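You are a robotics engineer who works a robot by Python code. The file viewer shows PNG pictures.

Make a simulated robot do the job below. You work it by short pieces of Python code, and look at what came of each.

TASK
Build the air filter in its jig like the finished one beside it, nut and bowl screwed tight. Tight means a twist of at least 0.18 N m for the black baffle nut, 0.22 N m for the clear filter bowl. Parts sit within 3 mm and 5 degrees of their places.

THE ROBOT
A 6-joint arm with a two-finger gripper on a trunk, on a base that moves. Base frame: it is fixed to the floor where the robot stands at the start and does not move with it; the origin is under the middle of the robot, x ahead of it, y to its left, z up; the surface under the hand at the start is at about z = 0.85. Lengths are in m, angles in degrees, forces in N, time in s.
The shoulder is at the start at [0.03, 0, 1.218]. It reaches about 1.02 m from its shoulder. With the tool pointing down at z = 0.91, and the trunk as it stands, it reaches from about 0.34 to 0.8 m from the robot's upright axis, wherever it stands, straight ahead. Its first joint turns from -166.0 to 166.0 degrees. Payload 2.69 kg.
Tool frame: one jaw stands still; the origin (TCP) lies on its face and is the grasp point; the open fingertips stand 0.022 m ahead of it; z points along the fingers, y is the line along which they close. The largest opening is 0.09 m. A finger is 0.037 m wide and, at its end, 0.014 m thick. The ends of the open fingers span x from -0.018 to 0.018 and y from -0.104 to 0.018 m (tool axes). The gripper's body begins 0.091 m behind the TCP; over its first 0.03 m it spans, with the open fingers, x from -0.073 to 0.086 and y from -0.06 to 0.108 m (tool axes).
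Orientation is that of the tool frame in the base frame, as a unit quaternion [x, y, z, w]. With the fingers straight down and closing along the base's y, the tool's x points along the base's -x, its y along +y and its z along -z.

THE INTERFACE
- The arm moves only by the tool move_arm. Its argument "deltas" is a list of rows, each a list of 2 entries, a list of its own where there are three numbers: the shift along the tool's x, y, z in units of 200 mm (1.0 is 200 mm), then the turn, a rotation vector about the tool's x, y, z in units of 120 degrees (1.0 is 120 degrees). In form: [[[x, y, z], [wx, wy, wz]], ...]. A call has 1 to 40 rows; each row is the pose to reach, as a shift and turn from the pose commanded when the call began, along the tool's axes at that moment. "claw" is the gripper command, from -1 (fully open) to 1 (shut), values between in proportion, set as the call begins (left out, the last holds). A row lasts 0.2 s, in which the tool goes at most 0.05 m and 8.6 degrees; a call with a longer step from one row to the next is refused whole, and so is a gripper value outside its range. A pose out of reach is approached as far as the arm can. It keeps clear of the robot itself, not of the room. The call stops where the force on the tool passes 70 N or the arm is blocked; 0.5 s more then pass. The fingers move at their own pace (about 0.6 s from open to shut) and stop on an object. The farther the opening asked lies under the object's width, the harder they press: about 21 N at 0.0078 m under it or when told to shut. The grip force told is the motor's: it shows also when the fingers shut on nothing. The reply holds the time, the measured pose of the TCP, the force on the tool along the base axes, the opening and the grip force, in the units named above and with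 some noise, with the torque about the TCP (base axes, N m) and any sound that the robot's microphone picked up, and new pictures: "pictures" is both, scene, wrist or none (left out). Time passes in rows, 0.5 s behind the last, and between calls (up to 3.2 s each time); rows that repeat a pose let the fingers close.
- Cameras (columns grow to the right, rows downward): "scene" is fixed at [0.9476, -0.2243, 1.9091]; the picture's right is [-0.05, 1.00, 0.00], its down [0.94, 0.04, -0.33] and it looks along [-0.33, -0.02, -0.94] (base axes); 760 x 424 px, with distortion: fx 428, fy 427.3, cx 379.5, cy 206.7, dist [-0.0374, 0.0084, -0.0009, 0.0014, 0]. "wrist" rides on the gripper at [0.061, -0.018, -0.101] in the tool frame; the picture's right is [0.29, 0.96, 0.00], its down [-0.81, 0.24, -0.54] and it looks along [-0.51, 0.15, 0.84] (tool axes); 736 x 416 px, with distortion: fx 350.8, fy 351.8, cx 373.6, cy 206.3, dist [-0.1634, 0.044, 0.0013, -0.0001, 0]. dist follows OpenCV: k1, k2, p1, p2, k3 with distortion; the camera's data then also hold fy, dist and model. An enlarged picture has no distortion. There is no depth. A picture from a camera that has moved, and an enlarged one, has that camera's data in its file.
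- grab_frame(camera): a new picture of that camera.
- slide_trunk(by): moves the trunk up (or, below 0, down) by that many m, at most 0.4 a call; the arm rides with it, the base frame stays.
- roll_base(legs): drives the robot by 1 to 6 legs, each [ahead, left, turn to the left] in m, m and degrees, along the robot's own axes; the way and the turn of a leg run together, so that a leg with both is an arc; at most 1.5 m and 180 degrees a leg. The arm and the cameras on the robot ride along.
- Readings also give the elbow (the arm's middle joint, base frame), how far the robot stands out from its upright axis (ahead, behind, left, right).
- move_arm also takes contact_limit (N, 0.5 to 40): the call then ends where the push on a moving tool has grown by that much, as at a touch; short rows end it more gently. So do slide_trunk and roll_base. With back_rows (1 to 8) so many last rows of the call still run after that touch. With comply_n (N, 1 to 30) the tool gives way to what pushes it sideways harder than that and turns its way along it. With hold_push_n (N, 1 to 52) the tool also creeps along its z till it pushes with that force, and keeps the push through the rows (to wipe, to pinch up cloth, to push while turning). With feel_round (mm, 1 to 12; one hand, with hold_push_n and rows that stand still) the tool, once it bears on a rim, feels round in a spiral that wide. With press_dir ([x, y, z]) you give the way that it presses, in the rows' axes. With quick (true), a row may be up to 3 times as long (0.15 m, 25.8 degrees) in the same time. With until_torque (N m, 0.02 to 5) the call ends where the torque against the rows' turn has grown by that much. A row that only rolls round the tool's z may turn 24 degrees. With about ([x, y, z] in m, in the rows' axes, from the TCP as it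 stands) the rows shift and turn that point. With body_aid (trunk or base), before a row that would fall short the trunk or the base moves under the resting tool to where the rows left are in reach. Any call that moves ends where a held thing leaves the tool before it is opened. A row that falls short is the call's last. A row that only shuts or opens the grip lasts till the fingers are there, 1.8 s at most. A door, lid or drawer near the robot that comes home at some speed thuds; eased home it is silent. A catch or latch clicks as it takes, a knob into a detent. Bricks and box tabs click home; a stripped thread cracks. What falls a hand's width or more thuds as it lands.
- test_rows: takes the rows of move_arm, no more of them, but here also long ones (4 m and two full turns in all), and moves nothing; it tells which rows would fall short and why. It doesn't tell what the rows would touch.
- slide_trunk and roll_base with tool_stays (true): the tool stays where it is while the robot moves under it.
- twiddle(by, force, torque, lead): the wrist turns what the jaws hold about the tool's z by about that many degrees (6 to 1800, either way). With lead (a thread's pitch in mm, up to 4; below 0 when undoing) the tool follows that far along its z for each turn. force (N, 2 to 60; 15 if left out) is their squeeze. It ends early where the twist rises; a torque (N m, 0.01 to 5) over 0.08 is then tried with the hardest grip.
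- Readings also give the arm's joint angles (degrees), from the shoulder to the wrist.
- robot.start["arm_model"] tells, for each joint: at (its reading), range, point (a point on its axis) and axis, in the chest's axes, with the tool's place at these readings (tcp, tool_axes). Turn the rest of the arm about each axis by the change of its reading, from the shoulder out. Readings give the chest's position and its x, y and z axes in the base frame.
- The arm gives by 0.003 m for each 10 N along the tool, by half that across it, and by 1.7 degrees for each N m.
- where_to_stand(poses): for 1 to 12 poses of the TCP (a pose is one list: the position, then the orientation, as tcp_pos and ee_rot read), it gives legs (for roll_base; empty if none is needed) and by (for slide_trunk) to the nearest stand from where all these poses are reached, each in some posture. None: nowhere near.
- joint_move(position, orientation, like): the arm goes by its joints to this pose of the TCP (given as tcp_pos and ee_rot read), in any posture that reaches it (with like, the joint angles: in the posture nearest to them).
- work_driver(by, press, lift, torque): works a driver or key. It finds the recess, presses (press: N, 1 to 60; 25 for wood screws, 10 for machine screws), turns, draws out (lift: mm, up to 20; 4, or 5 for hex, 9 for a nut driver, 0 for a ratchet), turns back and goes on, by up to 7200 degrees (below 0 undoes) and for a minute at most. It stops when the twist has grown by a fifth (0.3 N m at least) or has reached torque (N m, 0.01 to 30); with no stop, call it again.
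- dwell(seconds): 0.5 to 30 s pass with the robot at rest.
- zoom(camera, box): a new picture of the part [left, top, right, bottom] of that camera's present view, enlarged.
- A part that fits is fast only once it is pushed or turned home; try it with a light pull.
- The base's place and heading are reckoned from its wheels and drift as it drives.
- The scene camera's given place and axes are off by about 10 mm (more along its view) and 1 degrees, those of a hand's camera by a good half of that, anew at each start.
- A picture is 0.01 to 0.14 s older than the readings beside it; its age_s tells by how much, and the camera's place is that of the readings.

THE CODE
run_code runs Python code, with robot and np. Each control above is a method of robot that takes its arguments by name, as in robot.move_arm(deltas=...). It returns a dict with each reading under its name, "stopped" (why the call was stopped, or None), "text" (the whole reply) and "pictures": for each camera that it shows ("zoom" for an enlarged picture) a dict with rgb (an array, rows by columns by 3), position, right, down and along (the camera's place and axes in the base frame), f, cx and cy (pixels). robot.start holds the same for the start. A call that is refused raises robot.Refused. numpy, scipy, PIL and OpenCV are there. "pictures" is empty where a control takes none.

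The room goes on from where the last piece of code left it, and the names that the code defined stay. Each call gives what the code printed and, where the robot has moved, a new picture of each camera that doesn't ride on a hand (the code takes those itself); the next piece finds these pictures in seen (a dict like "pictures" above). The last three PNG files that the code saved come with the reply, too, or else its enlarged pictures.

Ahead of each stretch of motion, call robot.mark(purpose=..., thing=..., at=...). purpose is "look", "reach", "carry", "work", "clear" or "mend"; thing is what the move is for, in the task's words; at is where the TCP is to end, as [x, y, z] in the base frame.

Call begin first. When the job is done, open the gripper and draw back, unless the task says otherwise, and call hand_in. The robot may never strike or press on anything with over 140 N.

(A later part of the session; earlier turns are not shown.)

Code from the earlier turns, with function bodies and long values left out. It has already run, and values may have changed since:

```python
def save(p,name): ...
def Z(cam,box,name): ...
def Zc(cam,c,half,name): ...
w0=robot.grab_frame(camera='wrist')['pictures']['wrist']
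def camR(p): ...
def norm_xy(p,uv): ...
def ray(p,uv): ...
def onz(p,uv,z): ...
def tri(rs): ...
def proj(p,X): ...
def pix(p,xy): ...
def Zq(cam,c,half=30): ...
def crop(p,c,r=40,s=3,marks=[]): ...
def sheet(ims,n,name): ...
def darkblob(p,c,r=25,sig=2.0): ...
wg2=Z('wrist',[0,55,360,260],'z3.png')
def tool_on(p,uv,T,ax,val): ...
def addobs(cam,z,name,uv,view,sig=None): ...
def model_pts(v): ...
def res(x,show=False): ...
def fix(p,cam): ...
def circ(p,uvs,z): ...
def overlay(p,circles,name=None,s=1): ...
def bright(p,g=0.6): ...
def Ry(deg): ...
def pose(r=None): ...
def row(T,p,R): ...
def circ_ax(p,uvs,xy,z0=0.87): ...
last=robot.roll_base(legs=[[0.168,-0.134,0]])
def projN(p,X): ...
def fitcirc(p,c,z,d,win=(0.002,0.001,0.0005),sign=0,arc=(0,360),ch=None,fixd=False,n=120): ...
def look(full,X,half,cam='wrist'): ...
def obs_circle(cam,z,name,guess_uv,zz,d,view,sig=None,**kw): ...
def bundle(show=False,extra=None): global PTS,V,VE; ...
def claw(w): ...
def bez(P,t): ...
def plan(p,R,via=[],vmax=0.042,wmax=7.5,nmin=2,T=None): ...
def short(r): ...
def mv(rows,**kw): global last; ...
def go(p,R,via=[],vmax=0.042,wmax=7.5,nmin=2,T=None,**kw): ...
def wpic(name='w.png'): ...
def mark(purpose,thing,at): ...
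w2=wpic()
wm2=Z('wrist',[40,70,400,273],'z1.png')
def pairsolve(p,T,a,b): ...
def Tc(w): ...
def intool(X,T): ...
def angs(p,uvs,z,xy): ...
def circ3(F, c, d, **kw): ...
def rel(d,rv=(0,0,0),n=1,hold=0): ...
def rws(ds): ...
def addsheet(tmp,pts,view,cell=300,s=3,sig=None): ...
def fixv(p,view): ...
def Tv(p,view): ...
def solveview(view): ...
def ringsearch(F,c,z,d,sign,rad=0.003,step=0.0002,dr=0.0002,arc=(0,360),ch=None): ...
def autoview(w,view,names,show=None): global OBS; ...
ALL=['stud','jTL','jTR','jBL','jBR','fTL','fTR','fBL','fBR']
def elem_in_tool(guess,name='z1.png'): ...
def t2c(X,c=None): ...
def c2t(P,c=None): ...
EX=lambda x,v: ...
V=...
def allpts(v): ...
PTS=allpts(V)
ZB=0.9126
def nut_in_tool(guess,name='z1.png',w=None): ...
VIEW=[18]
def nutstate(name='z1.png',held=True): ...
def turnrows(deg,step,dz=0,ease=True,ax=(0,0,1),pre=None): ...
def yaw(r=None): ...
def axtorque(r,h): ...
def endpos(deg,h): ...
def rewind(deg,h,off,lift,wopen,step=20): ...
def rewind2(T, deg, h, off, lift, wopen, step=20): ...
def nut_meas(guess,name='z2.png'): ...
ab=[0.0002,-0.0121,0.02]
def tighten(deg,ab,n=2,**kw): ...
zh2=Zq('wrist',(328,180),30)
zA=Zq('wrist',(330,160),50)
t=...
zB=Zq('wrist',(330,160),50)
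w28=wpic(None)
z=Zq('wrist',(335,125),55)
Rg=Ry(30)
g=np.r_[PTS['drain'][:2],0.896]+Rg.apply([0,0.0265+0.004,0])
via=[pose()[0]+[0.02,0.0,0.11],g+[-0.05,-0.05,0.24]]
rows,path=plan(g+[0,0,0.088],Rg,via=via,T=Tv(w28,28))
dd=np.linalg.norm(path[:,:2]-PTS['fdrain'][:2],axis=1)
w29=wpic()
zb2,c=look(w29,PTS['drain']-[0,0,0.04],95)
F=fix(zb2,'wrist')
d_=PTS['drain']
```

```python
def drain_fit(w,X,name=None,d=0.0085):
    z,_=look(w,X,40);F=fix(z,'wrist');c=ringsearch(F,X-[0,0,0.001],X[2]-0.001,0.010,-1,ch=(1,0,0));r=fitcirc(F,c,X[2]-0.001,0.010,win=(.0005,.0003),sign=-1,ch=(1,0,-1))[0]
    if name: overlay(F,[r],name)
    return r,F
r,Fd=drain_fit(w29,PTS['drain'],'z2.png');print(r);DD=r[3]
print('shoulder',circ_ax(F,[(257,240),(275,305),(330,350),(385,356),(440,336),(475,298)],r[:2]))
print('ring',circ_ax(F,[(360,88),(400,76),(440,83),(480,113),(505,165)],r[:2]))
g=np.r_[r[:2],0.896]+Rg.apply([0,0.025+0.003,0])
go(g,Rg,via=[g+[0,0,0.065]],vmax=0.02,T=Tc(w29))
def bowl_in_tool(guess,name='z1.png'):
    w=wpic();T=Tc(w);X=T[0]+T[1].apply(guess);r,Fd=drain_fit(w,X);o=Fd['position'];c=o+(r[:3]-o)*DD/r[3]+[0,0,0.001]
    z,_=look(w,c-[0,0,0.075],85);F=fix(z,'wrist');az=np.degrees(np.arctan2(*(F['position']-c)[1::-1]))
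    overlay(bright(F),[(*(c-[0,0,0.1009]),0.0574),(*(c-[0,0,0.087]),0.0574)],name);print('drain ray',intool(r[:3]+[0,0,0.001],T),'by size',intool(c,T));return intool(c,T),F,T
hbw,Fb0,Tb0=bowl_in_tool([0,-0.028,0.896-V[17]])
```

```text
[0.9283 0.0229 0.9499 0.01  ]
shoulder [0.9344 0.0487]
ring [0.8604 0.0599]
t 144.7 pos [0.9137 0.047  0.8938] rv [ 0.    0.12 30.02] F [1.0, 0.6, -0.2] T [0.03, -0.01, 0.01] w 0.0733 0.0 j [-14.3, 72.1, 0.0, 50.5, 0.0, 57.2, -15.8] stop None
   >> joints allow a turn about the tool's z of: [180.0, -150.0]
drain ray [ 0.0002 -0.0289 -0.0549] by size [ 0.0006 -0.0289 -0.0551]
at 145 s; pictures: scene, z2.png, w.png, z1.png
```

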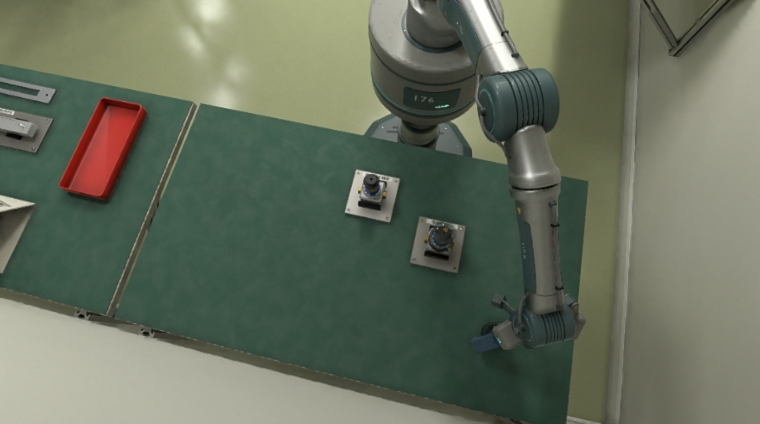

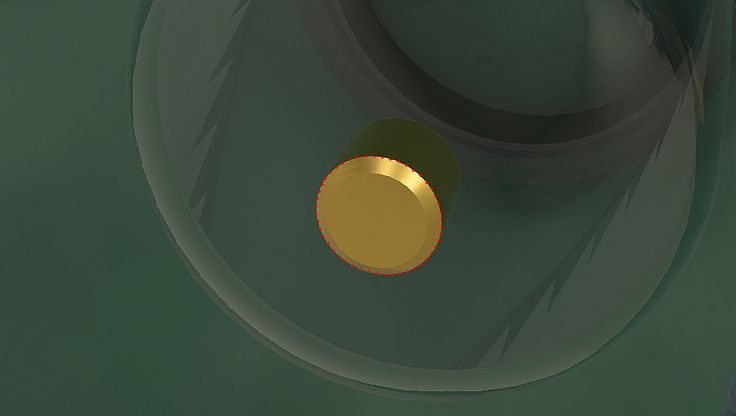

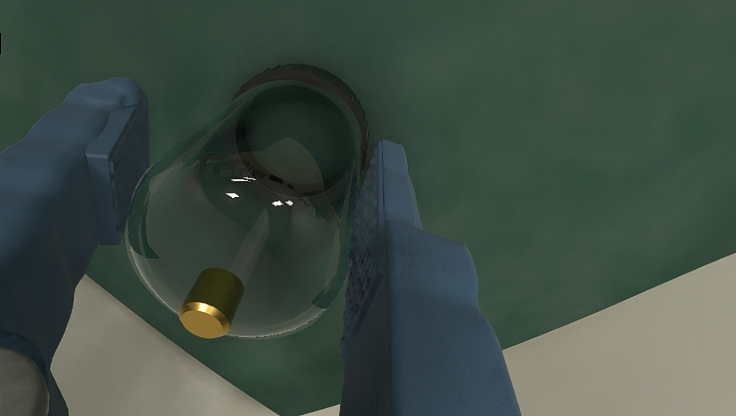

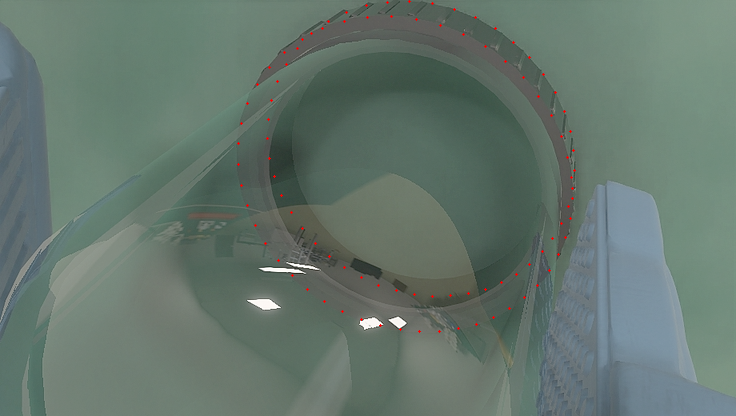

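```python
cax=Tb0[0]+Tb0[1].apply(hbw)
for uv in [(240,100),(150,160),(60,229)]:
    o,dr=ray(Fb0,uv);n=np.cross(dr,[0,0,1]);n/=np.linalg.norm(n);print(abs(n@(cax-o)))
RB=abs(n@(cax-o));assert 0.023<RB<0.027
bot0=intool(cax-[0,0,0.1009],Tb0);print(bot0)
mv(rws([[0.0003,hbw[1]+RB,0]]),claw=claw(0.060))
mv(rws([[0,0,0]]),claw=1)
hbw,Fb1,Tb1=bowl_in_tool([0,-RB+0.0005,hbw[2]])
```

```text
0.026748420651884014
0.027139382807668852
0.026828397131736084
[ 0.0003 -0.0287  0.0458]
t 145.3 pos [0.915  0.0441 0.8951] rv [ 0.    0.12 30.02] F [0.0, 0.1, 0.4] T [0.0, 0.03, 0.01] w 0.06 1.1 j [-14.1, 72.1, 0.0, 50.4, -0.1, 57.4, -16.0] stop None
   >> joints allow a turn about the tool's z of: [180.0, -150.0]
t 146.2 pos [0.915  0.0437 0.8952] rv [ 0.12  0.   30.02] F [-0.3, 0.1, -0.1] T [-0.04, -0.01, -0.01] w 0.0583 21.0 j [-14.1, 71.9, 0.0, 50.8, 0.1, 57.0, -16.2] stop None
   >> mean force: [-0.15, -0.12, 0.46]
   >> joints allow a turn about the tool's z of: [180.0, -150.0]
drain ray [ 0.0001 -0.0263 -0.0551] by size [ 0.0001 -0.0263 -0.0551]
at 146 s; pictures: scene, w.png, z1.png
```

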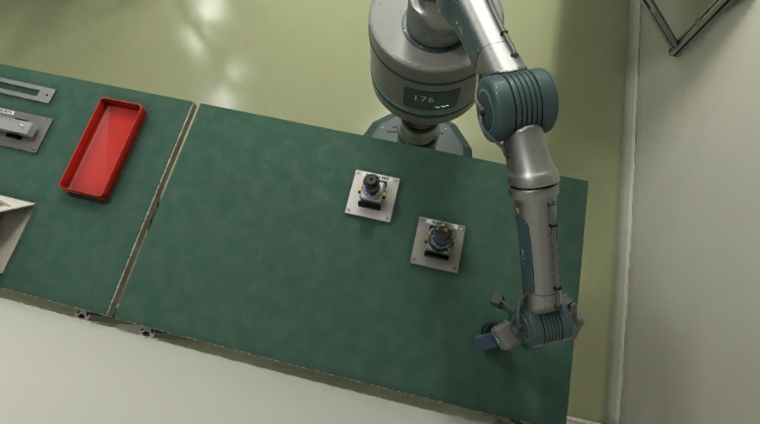

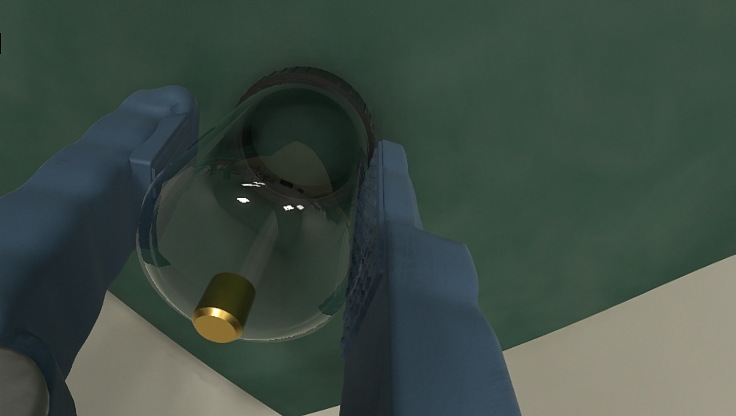

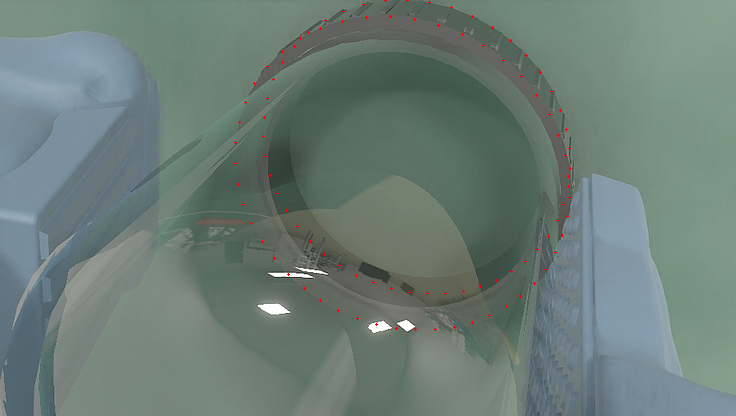

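```python
def ring_fit(F,T,hb_,name=None):
    X=T[0]+T[1].apply(hb_+[0,0,-0.014]);az=np.degrees(np.arctan2(*(F['position']-X)[1::-1]))
    r,e=fitcirc(F,X,X[2],0.0445,win=(.0012,.0006,.0004))
    if name: overlay(bright(F),[r],name)
    print('ring',intool(r[:3],T),r[3],e);return intool(r[:3],T)
r0=ring_fit(Fb0,Tb0,bot0);r1=ring_fit(Fb1,Tb1,np.array([0,-0.026,0.0458]),'z2.png')
bot=bot0+(r1-r0);print(bot)
Rp=Ry(140)
p=np.r_[V[:2],V[11]+0.012]-Rp.apply(bot)
mark('carry','clear filter bowl',[p[0],p[1],0.955])
via=[pose()[0]+[0,0,0.34],p+[0.02,0.02,0.14]]
rows,path=plan(p,Rp,via=via);dd=np.linalg.norm(path[:,:2]-PTS['fdrain'][:2],axis=1);print(path[dd<0.12,2].min(),path[-5:])
assert path[dd<0.12,2].min()>1.08 and abs(bot[1]+0.026)<0.001
print(robot.test_rows(deltas=rows)['text'])
mv(rows)
hbw2,Fb2,Tb2=bowl_in_tool(hbw,None);r2=ring_fit(Fb2,Tb2,bot,'z1.png')
w30=wpic();autoview(w30,30,ALL[1:]);T=Tv(w30,30);print(T[0]+T[1].apply(bot),T[0]+T[1].apply(hbw2),V[:2])
```

```text
ring [ 0.0003 -0.0288  0.0318] 0.04692512470752025 3.2430050908881236e-05
ring [-0.0001 -0.0262  0.0318] 0.04689805875185758 2.9315897685068884e-05
[-0.0001 -0.0261  0.0458]
1.1288898435944499 [[ 0.5886 -0.2824  1.0713]
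 [ 0.5805 -0.2906  1.0556]
 [ 0.576  -0.2951  1.0426]
 [ 0.5741 -0.297   1.0339]
 [ 0.5736 -0.2975  1.0309]]
every row is in reach
t 152.4 pos [ 0.5721 -0.2954  1.0294] rv [ -0.15  -0.15 139.76] F [0.5, 0.5, -0.6] T [-0.06, 0.01, -0.02] w 0.0583 20.8 j [23.3, 22.3, 0.0, 129.0, 0.3, 28.5, -163.4] stop None
   >> joints allow a turn about the tool's z of: [330.0, -10.0]
drain ray [-0.0011 -0.0274 -0.0551] by size [-0.0029 -0.0279 -0.0539]
ring [-0.     -0.0262  0.0318] 0.04691911892992021 3.645713491751308e-05
jTL ok; jTR ok; jBR ok; fTL ok; fTR ok; view 30 [ 0.0008 -0.0001 -0.0007 -0.0016 -0.0003 -0.0014] max res 0.8
[ 0.5881 -0.274   0.9843] [ 0.5866 -0.271   1.084 ] [ 0.5903 -0.2774]
at 152 s; pictures: scene, z2.png, z1.png, w.png
```

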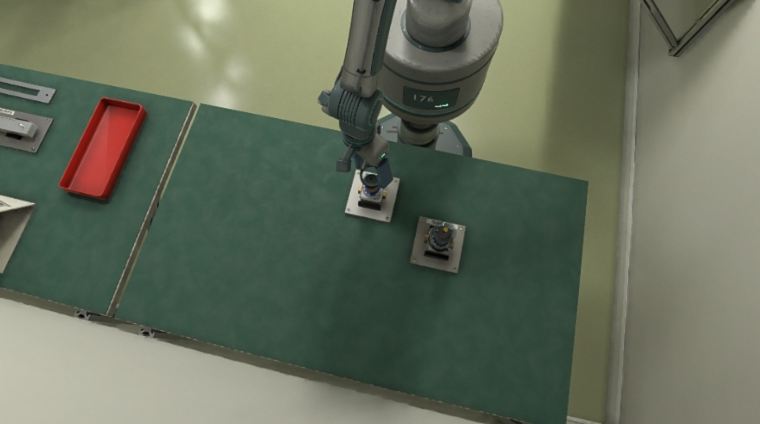

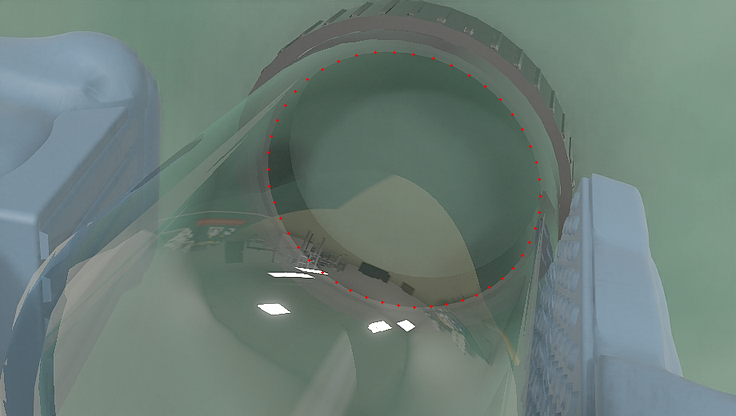

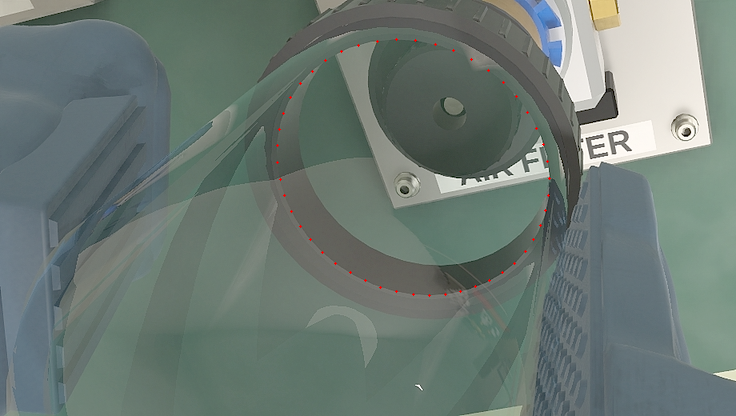

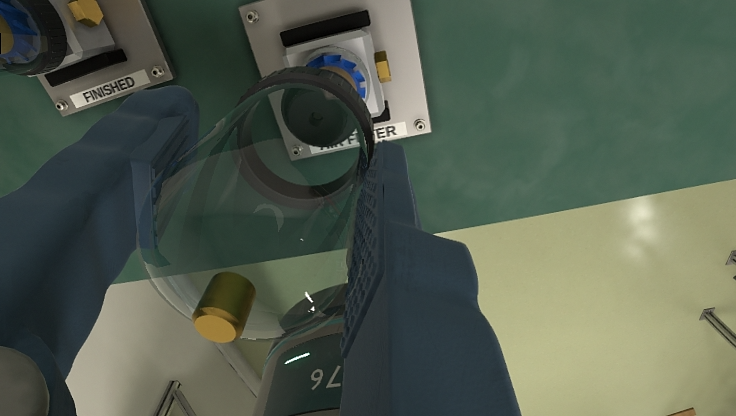

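```python
Rp=Ry(140)
p=np.r_[V[:2],0.927]-Rp.apply(bot)
go(p,Rp,via=[p+[0,0,0.055],p+[0,0,0.05]],vmax=0.010,T=T,contact_limit=4)
def bowlstate(name='z1.png',h=None):
    h=bot if h is None else h
    VIEW[0]=max(VIEW[0],30)+1;v=VIEW[0];w=wpic(None);autoview(w,v,ALL[1:]);T=Tv(w,v)
    z=Zq('wrist',(310,135),100);F=fixv(z,v);X=T[0]+T[1].apply(h);r=ring_fit(F,T,h)
    overlay(bright(F),[(*V[:2],V[11],0.0067),(*(T[0]+T[1].apply(r)),0.0469),(*V[:2],ZB,0.0425)],name)
    print('ring bottom',X,'above final',round(X[2]-(V[10]-0.1009),4),'axis in tool',intool([*V[:2],X[2]],T),'tool z',T[1].apply([0,0,1]));return T,F
T,F=bowlstate()
```

```text
t 155.3 pos [ 0.5749 -0.2978  0.9722] rv [ -0.    -0.15 140.12] F [0.0, 0.4, -0.5] T [-0.01, -0.02, -0.01] w 0.0583 20.5 j [23.6, 30.4, 0.0, 128.9, 0.5, 20.6, -164.5] stop None
   >> joints allow a turn about the tool's z of: [330.0, -10.0]
jTL ok; jTR ('BAD', array([ 0.5498, -0.2182,  0.8643,  0.0034]), 0.00013230861755140545); jBR ok; fTL ok; view 31 [-0.      0.0006  0.0006  0.0015 -0.0002 -0.0007] max res 0.77
ring [ 0.0002 -0.0253  0.0318] 0.0452212303187243 0.00023868775549176074
ring bottom [ 0.5897 -0.2773  0.9268] above final 0.027 axis in tool [ 0.0005 -0.0263  0.0458] tool z [ 0.0009  0.0035 -1.    ]
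at 155 s; pictures: scene, z1.png
```

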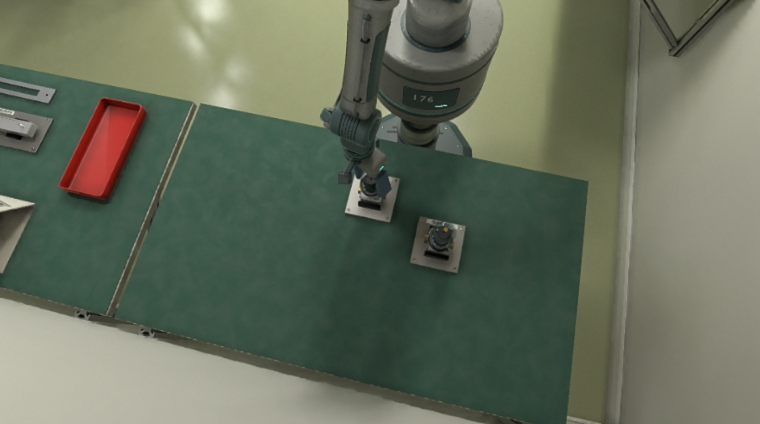

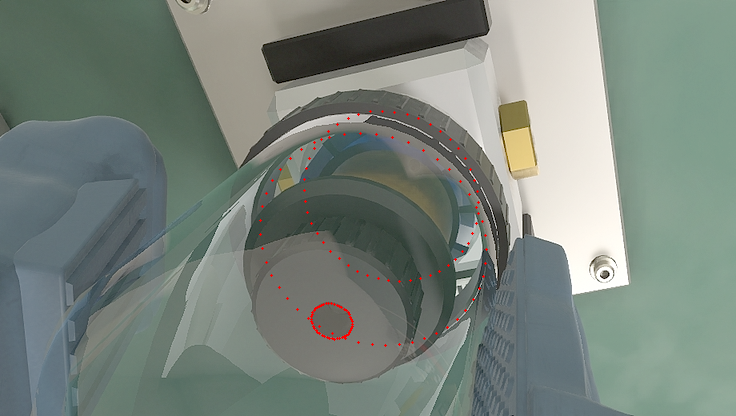

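```python
Z0=0.9268;ds=[intool([*V[:2],Z0-s],T)-bot for s in [0.002,0.005,0.009,0.012]+list(np.arange(0.0135,0.0275,0.0013))]
mv(rws(ds),contact_limit=4)
print(axtorque(last,bot));T,F=bowlstate()
```

```text
t 158.2 pos [ 0.5747 -0.2989  0.9514] rv [ -0.    -0.   140.12] F [1.1, 0.2, -2.6] T [-0.14, 0.08, 0.03] w 0.0583 21.1 j [23.6, 33.3, 0.0, 128.7, 0.1, 17.9, -164.1] stop stopped in row 12: the force on the tool changed by as much as was asked; the commanded pose now lies on the row's line, as far along as the tool got
   >> joints allow a turn about the tool's z of: [330.0, -10.0]
   >> stopped in row 12: the force on the tool changed by as much as was asked; the commanded pose now lies on the row's line, as far along as the tool got
[-0.097   0.0872  0.0488]
jTL ok; jTR ('BAD', array([ 0.5485, -0.2179,  0.8643,  0.0035]), 0.00012944190569983912); jBR ok; fTL ok; view 32 [ 0.0002  0.0007  0.      0.0006 -0.0002 -0.0005] max res 0.68
ring [ 0.0001 -0.0261  0.0318] 0.04670336010148353 7.060320518515253e-05
ring bottom [ 0.5902 -0.2776  0.9064] above final 0.0066 axis in tool [-0.0002 -0.0262  0.0458] tool z [ 0.0011  0.0015 -1.    ]
at 158 s; pictures: scene, z1.png
```

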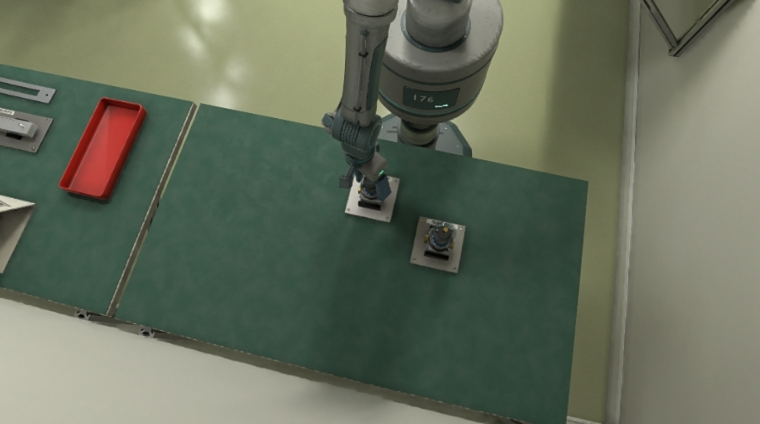

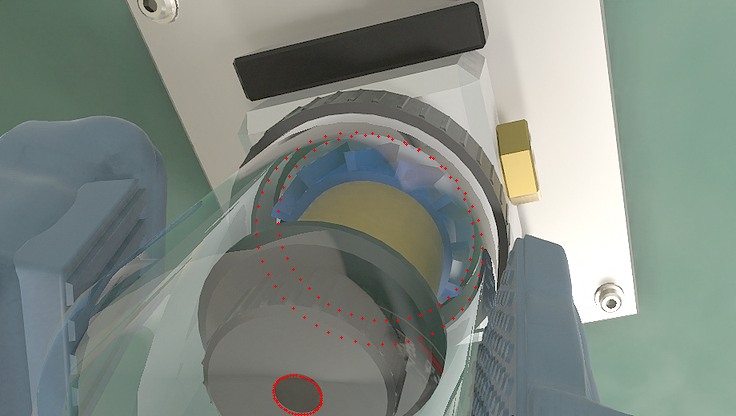

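```python
ab=[-0.0001,-0.0262,0.03]
mark('work','clear filter bowl',endpos(326,ab))
mv(turnrows(326,8.4,dz=0.001),about=ab,hold_push_n=2,until_torque=0.18)
print(axtorque(last,ab));T,F=bowlstate()
```

```text
t 166.7 pos [ 0.5897 -0.3049  0.9492] rv [ -0.     0.17 173.7 ] F [-1.0, 1.1, 3.5] T [-0.04, 0.04, 0.11] w 0.0583 20.4 j [23.5, 34.6, 0.0, 126.0, 0.0, 19.3, 162.6] stop None
   >> joints allow a turn about the tool's z of: [10.0, -330.0]
[-0.164   0.0197  0.081 ]
jTL ('BAD', array([ 0.5312, -0.316 ,  0.8643,  0.0033]), 0.00011835667802955981); jTR ok; jBL ok; view 33 [-0.0001  0.0006 -0.0008  0.0004 -0.0001  0.0003] max res 0.79
ring [ 0.0005 -0.0251  0.0318] 0.044532426868640694 0.00016646686192438483
ring bottom [ 0.5903 -0.2777  0.9045] above final 0.0048 axis in tool [-0.0002 -0.0263  0.0458] tool z [ 0.0017  0.0023 -1.    ]
at 167 s; pictures: scene, z1.png
```

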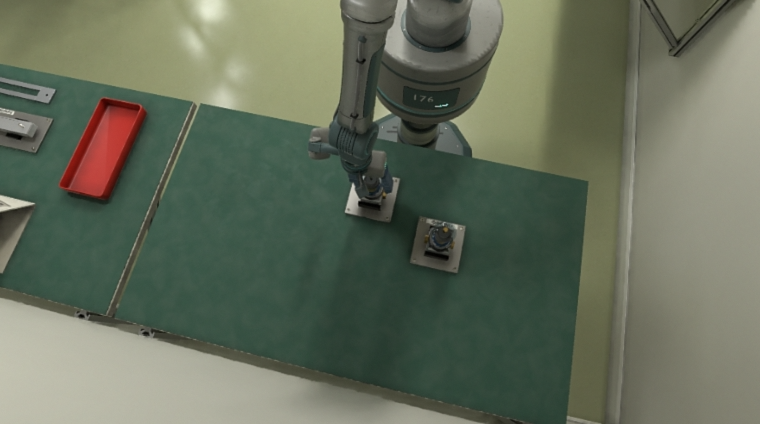

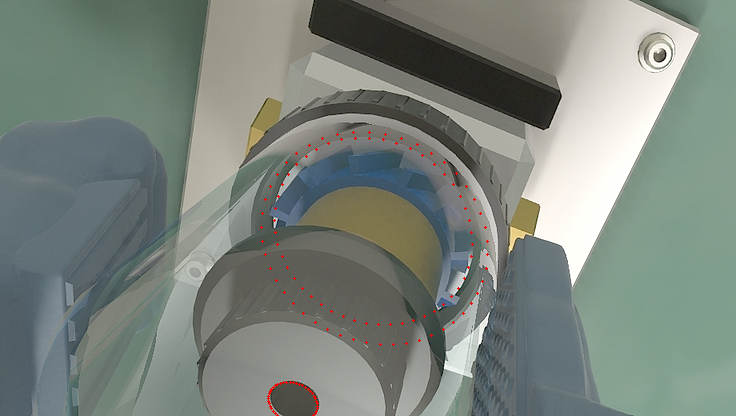

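```python
def bowl_regrip(T,deg):
    mark('work','clear filter bowl',endpos(-deg,ab))
    rewind2(T,deg,[-0.0001,-0.0263,0.0],0.0048,0.0,0.076,step=18)
    T,F=bowlstate('z2.png',bot+[0,-0.0048,0])
    a=intool([*V[:2],T[0][2]],T);print(a);assert abs(a[1]+0.0311)<0.003 and abs(a[0])<0.003
    mv(rws([[a[0],a[1]+0.0265,0]]),claw=claw(0.064))
    mv(rws([[0,0,0]]),claw=1);print(axtorque(last,ab))
bowl_regrip(T,326)
mark('work','clear filter bowl',endpos(326,ab))
mv(turnrows(326,8.4,dz=0.0016),about=ab,hold_push_n=2,until_torque=0.18)
print(axtorque(last,ab));T,F=bowlstate()
```

```text
t 172.5 pos [ 0.5714 -0.3015  0.9489] rv [  0.6   -0.15 140.23] F [0.0, 0.0, 0.3] T [-0.01, -0.01, 0.04] w 0.076 0.0 j [24.2, 33.7, 0.0, 128.5, 0.1, 18.2, -164.7] stop None
   >> joints allow a turn about the tool's z of: [330.0, -10.0]
jTL ok; jTR ('BAD', array([ 0.5505, -0.2201,  0.8643,  0.0033]), 0.00014470358037398882); jBR ok; fTL ('BAD', array([ 0.6515, -0.1479,  0.8643,  0.0032]), 0.0001199998002971407); view 34 [ 0.0002  0.0007 -0.0003  0.0007 -0.0006  0.0009] max res 0.73
ring [-0.0002 -0.0305  0.0318] 0.045494721416176144 0.00021165948976614724
ring bottom [ 0.5901 -0.2777  0.9045] above final 0.0048 axis in tool [-0.0001 -0.0312  0.0458] tool z [-0.0073  0.0045 -1.    ]
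[-0.0005 -0.0311 -0.    ]
t 173.2 pos [ 0.5733 -0.3003  0.9499] rv [  0.3    0.45 140.12] F [-0.7, -1.2, -0.4] T [0.04, -0.01, 0.01] w 0.0639 0.1 j [23.3, 33.7, 0.0, 128.5, -1.2, 17.9, -162.6] stop None
   >> joints allow a turn about the tool's z of: [330.0, -10.0]
t 174.2 pos [ 0.5737 -0.2998  0.9501] rv [  0.45  -0.   140.23] F [-0.8, 0.4, 1.2] T [0.02, -0.03, -0.01] w 0.058 20.8 j [23.5, 33.7, 0.0, 128.4, -0.3, 18.1, -163.5] stop None
   >> mean force: [-1.22, -0.43, 0.21]
   >> joints allow a turn about the tool's z of: [330.0, -10.0]
[ 0.0287 -0.0632 -0.0276]
t 182.6 pos [ 0.5888 -0.303   0.947 ] rv [  0.17   0.35 173.69] F [-0.7, 0.4, 3.4] T [-0.05, -0.07, 0.08] w 0.058 20.7 j [23.4, 34.9, 0.0, 126.0, -0.4, 18.9, 163.0] stop None
   >> joints allow a turn about the tool's z of: [10.0, -330.0]
[-0.1502 -0.0819  0.0608]
jTL ('BAD', array([ 0.5313, -0.3159,  0.8643,  0.0033]), 0.00015529736589422007); jTR ok; jBL ok; view 35 [ 0.0008  0.0006 -0.001   0.0004 -0.0008  0.0007] max res 1.03
ring [-0.0001 -0.0254  0.0318] 0.04526185170438734 0.00016857504366512774
ring bottom [ 0.5901 -0.2777  0.9024] above final 0.0026 axis in tool [ 0.     -0.0263  0.0458] tool z [ 0.003  -0.0012 -1.    ]
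at 183 s; pictures: scene, z2.png, z1.png
```

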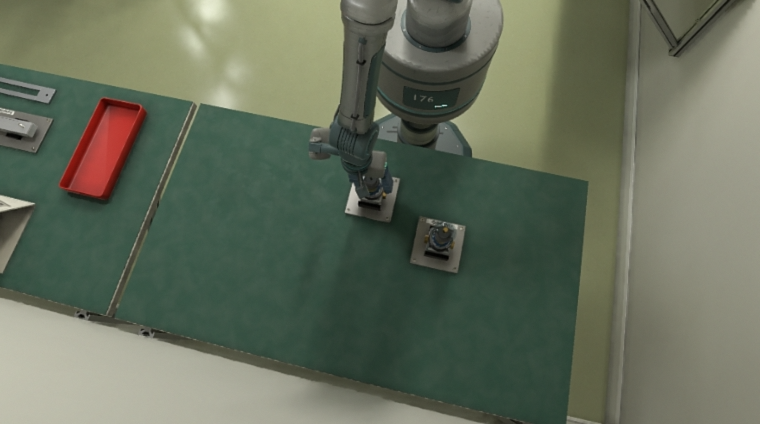

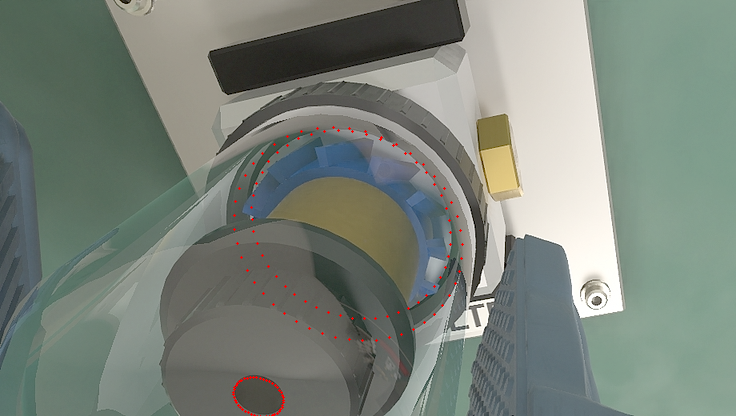

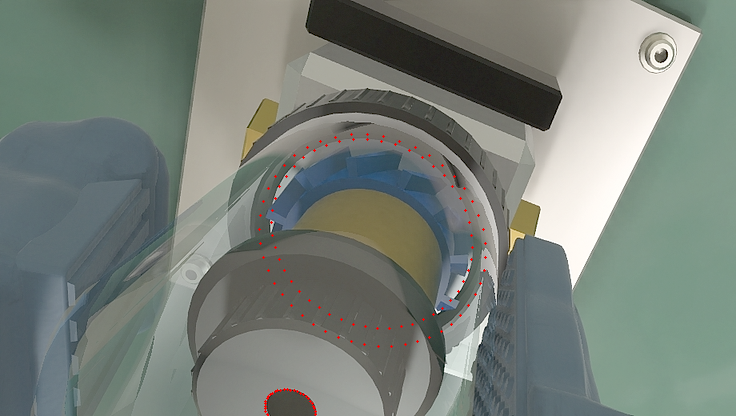

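```python
bowl_regrip(T,326)
mark('work','clear filter bowl',endpos(326,ab))
mv(turnrows(326,8.4,dz=0.0017),about=ab,hold_push_n=2,until_torque=0.18)
print(axtorque(last,ab));T,F=bowlstate()
```

```text
t 187.8 pos [ 0.5724 -0.3023  0.9467] rv [  0.6    0.3  140.23] F [0.5, 0.1, 0.3] T [-0.01, 0.02, -0.02] w 0.076 0.0 j [24.0, 33.9, 0.0, 128.6, -1.0, 17.8, -163.5] stop None
   >> joints allow a turn about the tool's z of: [330.0, -10.0]
jTL ok; jTR ('BAD', array([ 0.5501, -0.2187,  0.8643,  0.0035]), 0.0001382090499703354); jBR ok; fTL ('BAD', array([ 0.6543, -0.1447,  0.8643,  0.0036]), 0.00010743713292199497); view 36 [ 0.0006  0.0008 -0.0002  0.0007 -0.0007  0.0002] max res 0.78
ring [-0.0001 -0.0307  0.0318] 0.046360628921279255 0.00016578536138607547
ring bottom [ 0.5889 -0.2775  0.9019] above final 0.0021 axis in tool [ 0.0009 -0.0318  0.0458] tool z [-0.0079 -0.002  -1.    ]
[ 0.0007 -0.0315 -0.0002]
t 188.5 pos [ 0.5748 -0.2991  0.9475] rv [  0.6    0.3  140.12] F [-2.0, -1.0, 0.8] T [0.09, -0.04, 0.01] w 0.0641 0.1 j [23.4, 34.1, 0.0, 128.2, -0.8, 18.0, -163.0] stop None
   >> joints allow a turn about the tool's z of: [330.0, -10.0]
t 189.7 pos [ 0.575  -0.2986  0.9475] rv [  0.75  -0.   140.12] F [0.7, -0.4, -0.4] T [0.02, -0.03, -0.01] w 0.0582 21.5 j [23.6, 34.1, 0.0, 128.2, 0.1, 18.1, -164.0] stop None
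   >> mean force: [-0.26, -1.09, 0.63]
   >> joints allow a turn about the tool's z of: [330.0, -10.0]
[ 0.04   -0.0275  0.0026]
t 198.1 pos [ 0.5891 -0.3038  0.9463] rv [ -0.17   0.35 173.93] F [1.8, 1.3, 1.4] T [0.01, -0.29, 0.01] w 0.0582 21.0 j [23.4, 35.1, 0.0, 126.1, -0.4, 18.4, 162.8] stop None
   >> joints allow a turn about the tool's z of: [10.0, -330.0]
[-0.0654 -0.232   0.0531]
jTL ('BAD', array([ 0.5317, -0.318 ,  0.8643,  0.0036]), 0.00011030869604321497); jTR ok; jBL ok; view 37 [ 0.001   0.0009 -0.0005  0.0011 -0.0005  0.0028] max res 1.4
ring [-0.0008 -0.0253  0.0318] 0.04493534130287847 0.0001813164737170126
ring bottom [ 0.5908 -0.2779  0.9002] above final 0.0005 axis in tool [-0.0007 -0.0264  0.0458] tool z [ 0.006  -0.0022 -1.    ]
at 198 s; pictures: scene, z2.png, z1.png
```

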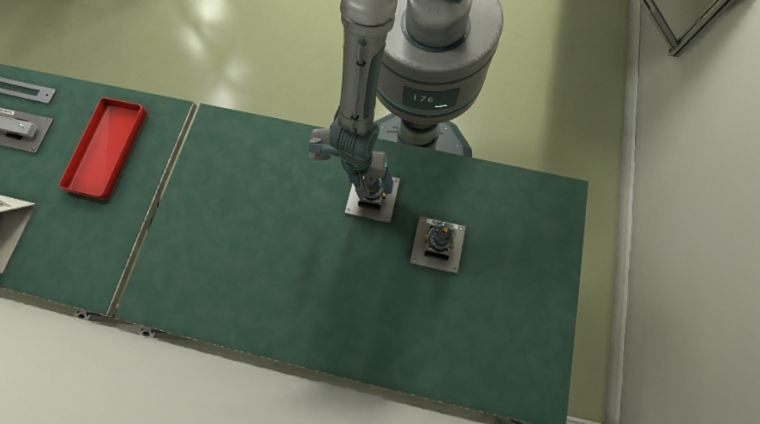

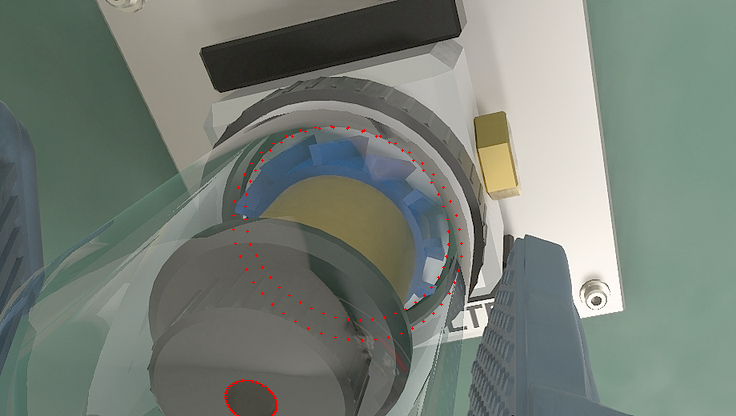

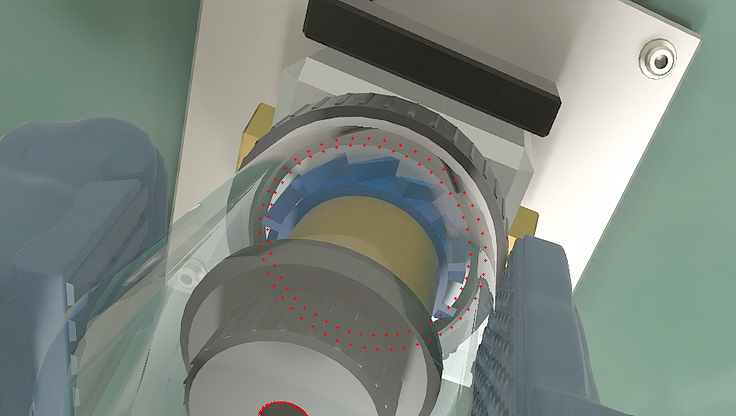

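```python
bowl_regrip(T,260)
mark('work','clear filter bowl',endpos(130,ab))
mv(turnrows(195,5,dz=0.001),about=ab,hold_push_n=2,until_torque=0.17)
print(axtorque(last,ab),yaw());T,F=bowlstate()
```

```text
t 202.5 pos [ 0.5615 -0.2704  0.946 ] rv [ 0.61  0.25 73.99] F [0.2, -1.5, 0.2] T [0.02, -0.03, -0.04] w 0.0761 0.1 j [20.5, 33.0, 0.0, 132.1, 0.4, 15.4, -95.1] stop None
   >> joints allow a turn about the tool's z of: [260.0, -80.0]
jTL ok; jTR ('BAD', array([ 0.5478, -0.2182,  0.8643,  0.003 ]), 7.296933119699126e-05); jBR ('BAD', array([ 0.6487, -0.2353,  0.8643,  0.0033]), 9.396108891019772e-05); fTL ok; fTR ('BAD', array([ 0.6703, -0.0472,  0.8643,  0.0033]), 5.2103367407005385e-05); fBL ok; fBR ('BAD', array([ 0.7779, -0.0645,  0.8643,  0.0039]), 0.00012006824702357399); view 38 [ 0.0009 -0.0008  0.0003 -0.0004 -0.0011  0.0004] max res 0.9
ring [ 0.0004 -0.0309  0.0318] 0.04261886270714 5.462327333572749e-05
ring bottom [ 0.5901 -0.2773  0.8999] above final 0.0002 axis in tool [-0.     -0.0311  0.0458] tool z [-0.0082  0.0044 -1.    ]
[-0.0001 -0.0307 -0.0003]
t 203.2 pos [ 0.5666 -0.2695  0.9466] rv [ 0.61  0.37 73.9 ] F [-2.0, 0.8, 1.7] T [-0.02, -0.08, -0.03] w 0.0638 0.1 j [20.4, 33.1, 0.0, 131.4, 0.3, 15.9, -94.9] stop None
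   >> joints allow a turn about the tool's z of: [260.0, -80.0]
t 204.3 pos [ 0.5663 -0.2696  0.9458] rv [ 0.49  0.12 73.74] F [-3.5, -0.2, 3.1] T [-0.05, -0.29, -0.06] w 0.0581 19.9 j [20.4, 33.1, 0.0, 131.4, 0.6, 15.8, -95.0] stop None
   >> mean force: [-2.81, 0.02, 0.79]
   >> joints allow a turn about the tool's z of: [260.0, -80.0]
[-0.045  -0.3551 -0.0406]
t 208.6 pos [ 0.5956 -0.2516  0.9467] rv [  0.46   0.57 -12.29] F [-1.2, -0.8, 0.9] T [-0.01, -0.03, -0.27] w 0.0581 21.2 j [16.6, 34.6, 0.0, 127.4, 1.2, 18.5, -5.6] stop stopped in row 19: the torque grew by the amount asked; the commanded pose is now the measured one
   >> joints allow a turn about the tool's z of: [180.0, -160.0]
   >> stopped in row 19: the torque grew by the amount asked; the commanded pose is now the measured one
[ 0.037  -0.0714 -0.2442] -12.285860814439333
jTR ok; jBL ('BAD', array([ 0.6319, -0.3385,  0.8643,  0.0035]), 9.550515802883358e-05); jBR ('BAD', array([ 0.6545, -0.2384,  0.8643,  0.0036]), 9.91772502749261e-05); fTL ok; fTR ok; fBL ('BAD', array([ 0.7585, -0.1676,  0.8643,  0.0031]), 0.000101403080973059); fBR ('BAD', array([ 0.7782, -0.0647,  0.8643,  0.0038]), 7.955258469620637e-05); view 39 [ 0.0004 -0.0002 -0.0011 -0.0013  0.0004 -0.0001] max res 1.06
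ring [-0.0001 -0.0265  0.0318] 0.042617473794942 6.733611582625428e-05
ring bottom [ 0.5897 -0.2767  0.9001] above final 0.0004 axis in tool [-0.0008 -0.0267  0.0458] tool z [-0.0106  0.0092 -0.9999]
at 209 s; pictures: scene, z2.png, z1.png
```

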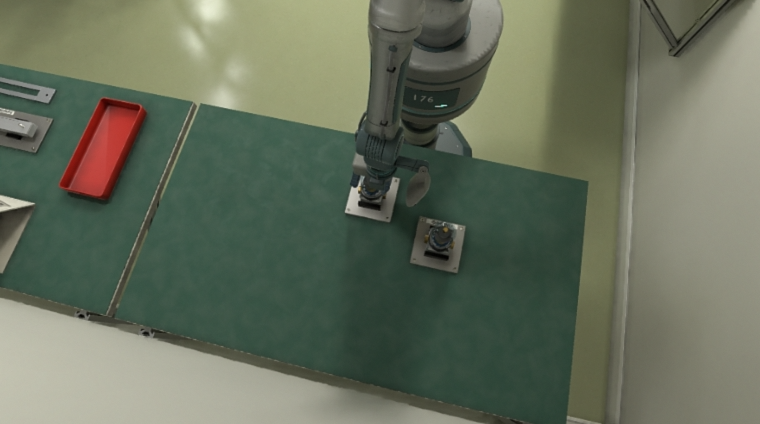

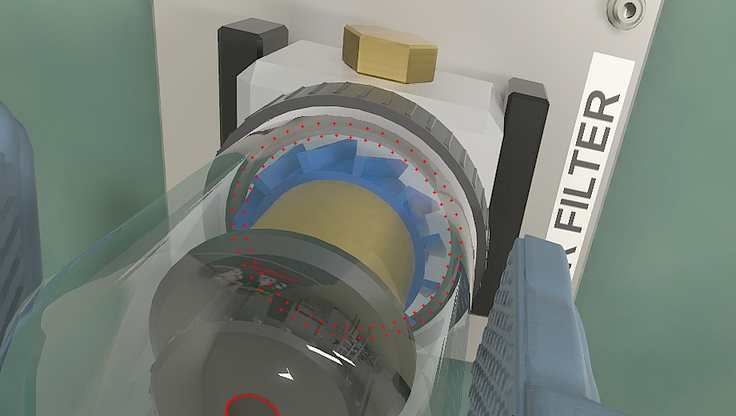

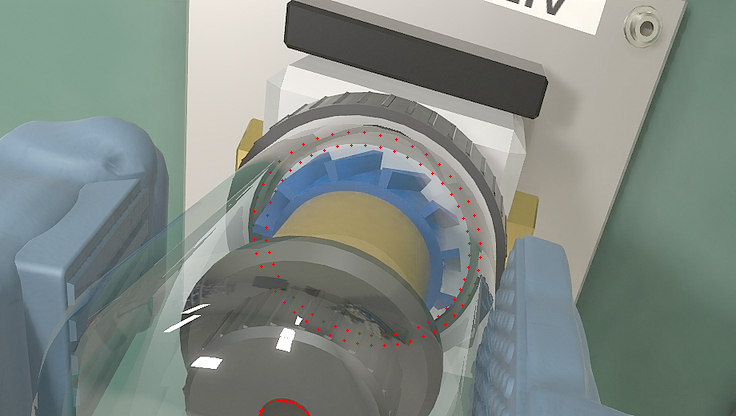

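```python
ab=[-0.0004,-0.0264,0.03]
mark('work','clear filter bowl',endpos(12,ab))
zA=Zq('wrist',(315,100),45)
for i in range(5):
    t=tighten(3.0,ab)
    if t>0.34: break
zB=Zq('wrist',(315,100),45);save(bright(zA,.5),'z1.png');save(bright(zB,.5),'z2.png')
```

```text
t 209.3 pos [ 0.5966 -0.252   0.9454] rv [  0.57   0.57 -14.14] F [-1.5, 1.6, 0.8] T [-0.03, -0.07, 0.25] w 0.0581 20.3 j [16.7, 34.7, 0.0, 127.3, 1.3, 18.6, -4.0] stop None
   >> joints allow a turn about the tool's z of: [170.0, -170.0]
   yaw -14.13 axis torque [-0.058 -0.12   0.298]
t 210.0 pos [ 0.5982 -0.2521  0.9463] rv [  0.57   0.57 -17.13] F [-1.6, 1.9, 0.8] T [0.0, -0.04, 0.27] w 0.0581 20.5 j [16.7, 34.8, 0.0, 127.0, 1.4, 18.7, -1.1] stop None
   >> joints allow a turn about the tool's z of: [170.0, -170.0]
   yaw -17.13 axis torque [-0.037 -0.094  0.325]
t 210.6 pos [ 0.5987 -0.2523  0.9454] rv [  0.58   0.69 -20.15] F [-2.3, 1.3, 0.0] T [-0.03, -0.06, 0.29] w 0.0581 21.1 j [16.7, 34.9, 0.0, 126.8, 1.5, 18.8, 1.8] stop None
   >> joints allow a turn about the tool's z of: [170.0, -170.0]
   yaw -20.15 axis torque [-0.069 -0.129  0.358]
at 211 s; pictures: scene, z1.png, z2.png
```

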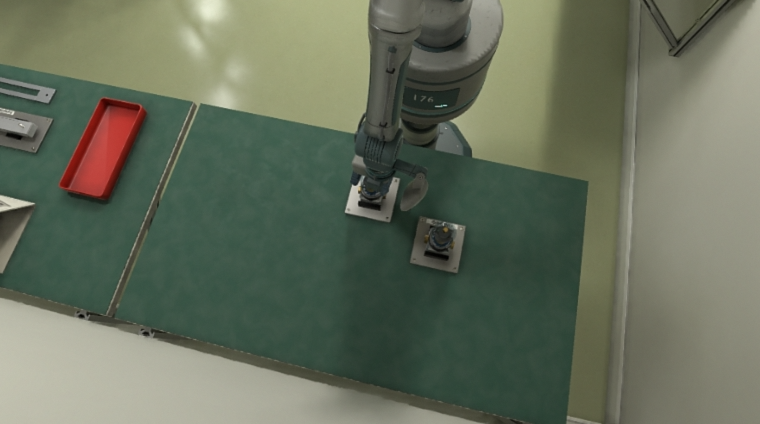

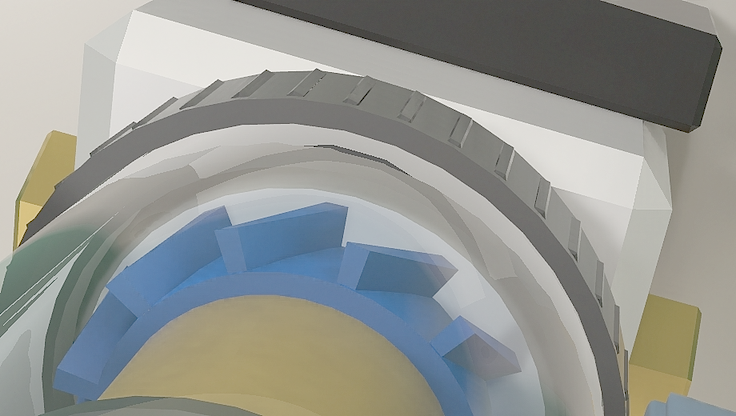

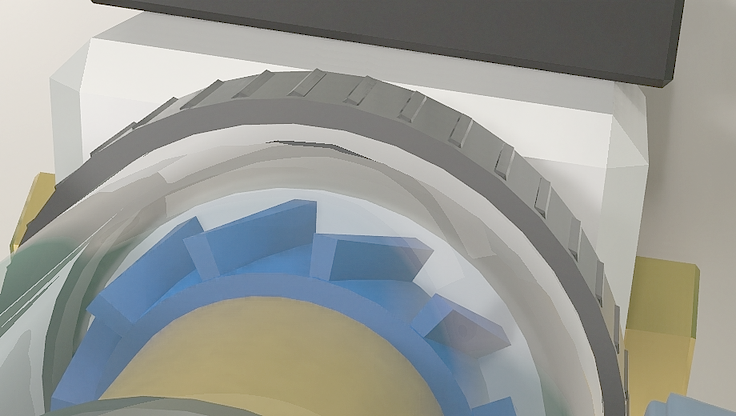

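```python
T=pose();o=T[1].apply([0,0.005,0]);pe=T[0]+o+[-0.05,0.02,0.20]
mark('clear','clear filter bowl',pe)
_,path=plan(pe,T[1],via=[T[0]+o+[0,0,0.14],T[0]+o+[0,0,0.17]],vmax=0.035,T=(T[0]+o,T[1]))
print(path-T[0])
assert np.abs((path-T[0]-o)[path[:,2]<1.01][:,:2]).max()<0.002
mv([row(T,T[0],T[1]),row(T,T[0]+0.4*o,T[1]),row(T,T[0]+o,T[1])]+[row(T,q,T[1]) for q in path],claw=-1)
w40=wpic(None);autoview(w40,40,ALL[1:])
X=np.r_[V[:2],V[10]];z,_=look(w40,X-[0,0,0.05],60);F=fixv(z,40)
overlay(F,[(*(X-[0,0,0.001]),0.010),(*V[:2],V[11],0.0067)],'z1.png')
zs=Z('scene',[320,160,500,280],'z2.png')
zs2=Zq('scene',(373,188),25);S=fix(zs2,'scene');overlay(S,[(*(X-[0,0,0.001]),0.010)],'z3.png')
rs=[fitcirc(P,X,X[2]-0.001,0.010,win=(.001,.0004),sign=-1,ch=(1,0,-1))[0] for P in (F,S)]
print(tri([ray(P,proj(P,r[:3])) for P,r in zip((F,S),rs)]),X-[0,0,0.001])
```

```text
[[ 0.0017  0.0047  0.0062]
 [ 0.0017  0.0047  0.0229]
 [ 0.0016  0.0047  0.0475]
 [ 0.0012  0.0049  0.0774]
 [-0.0003  0.0055  0.1099]
 [-0.0047  0.0073  0.142 ]
 [-0.0151  0.0114  0.1695]
 [-0.0305  0.0176  0.1875]
 [-0.0433  0.0227  0.197 ]
 [-0.0483  0.0247  0.2   ]]
t 214.0 pos [ 0.553  -0.2254  1.1473] rv [  0.46   0.46 -20.73] F [-1.1, -0.1, -0.2] T [0.01, 0.01, 0.01] w 0.0899 0.0 j [15.0, 4.6, 0.0, 129.8, 0.7, 46.0, 5.1] stop None
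   >> joints allow a turn about the tool's z of: [160.0, -170.0]
jTL ok; jTR ok; jBL ok; jBR ok; fTL ok; fTR ('BAD', array([ 0.6711, -0.0473,  0.8643,  0.0033]), 6.28767558165733e-05); fBL ok; fBR ('BAD', array([ 0.7782, -0.0687,  0.8643,  0.0032]), 0.00011453753709379951); view 40 [-0.0002 -0.0005  0.0005 -0.0004 -0.0002 -0.0003] max res 0.51
(array([ 0.5902, -0.2773,  0.9995]), [np.float64(0.00011258158980482377), np.float64(0.00011258158980482322)]) [ 0.5903 -0.2774  0.9996]
at 214 s; pictures: scene, z1.png, z2.png, z3.png
```

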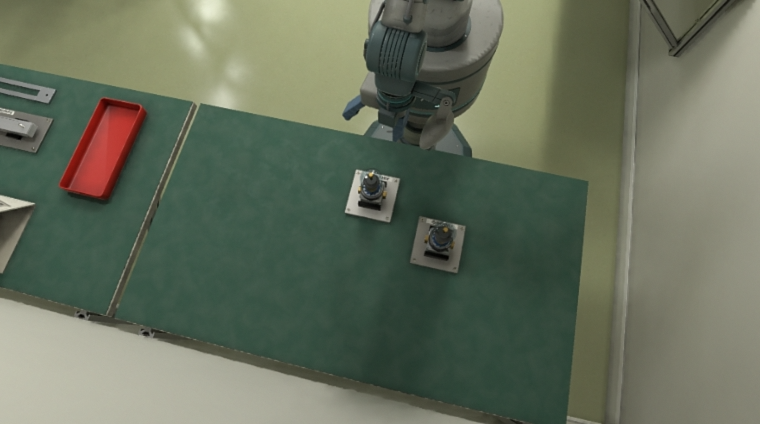

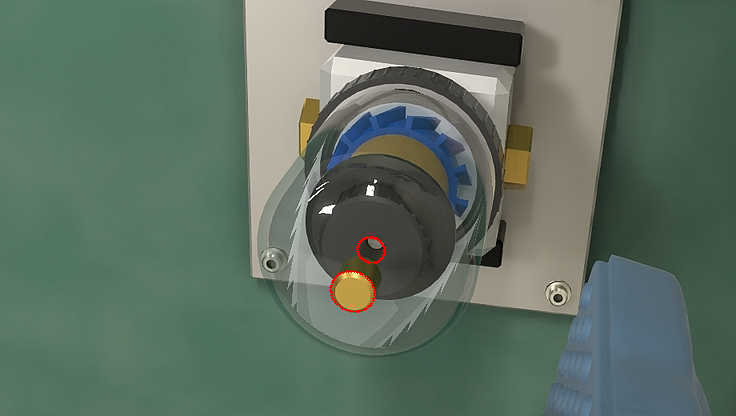

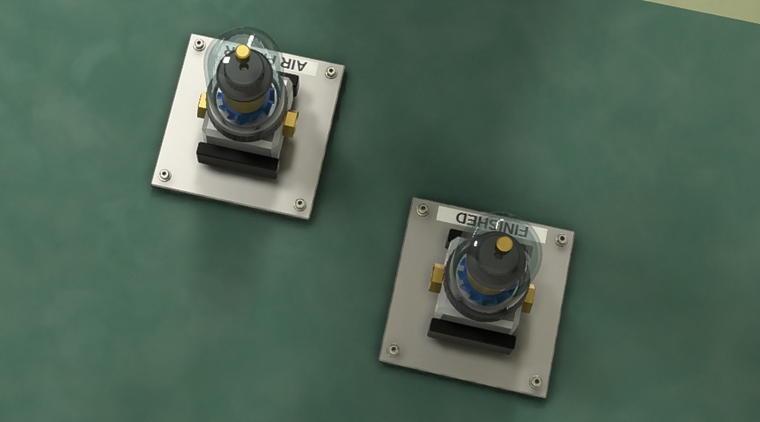

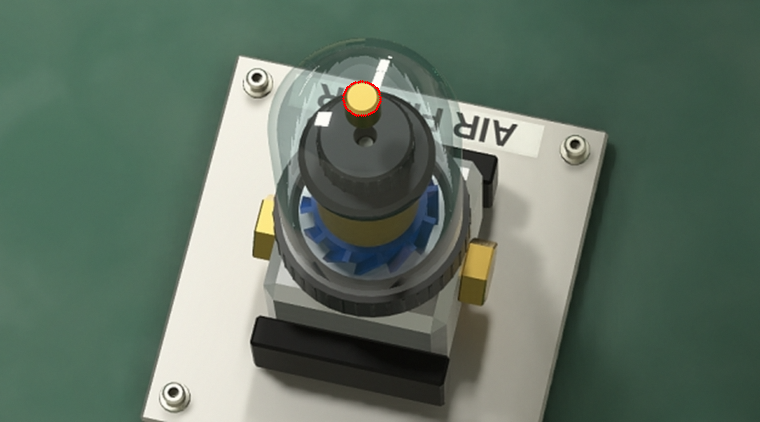

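Request:
hand_in()

```text
Handed in.
```

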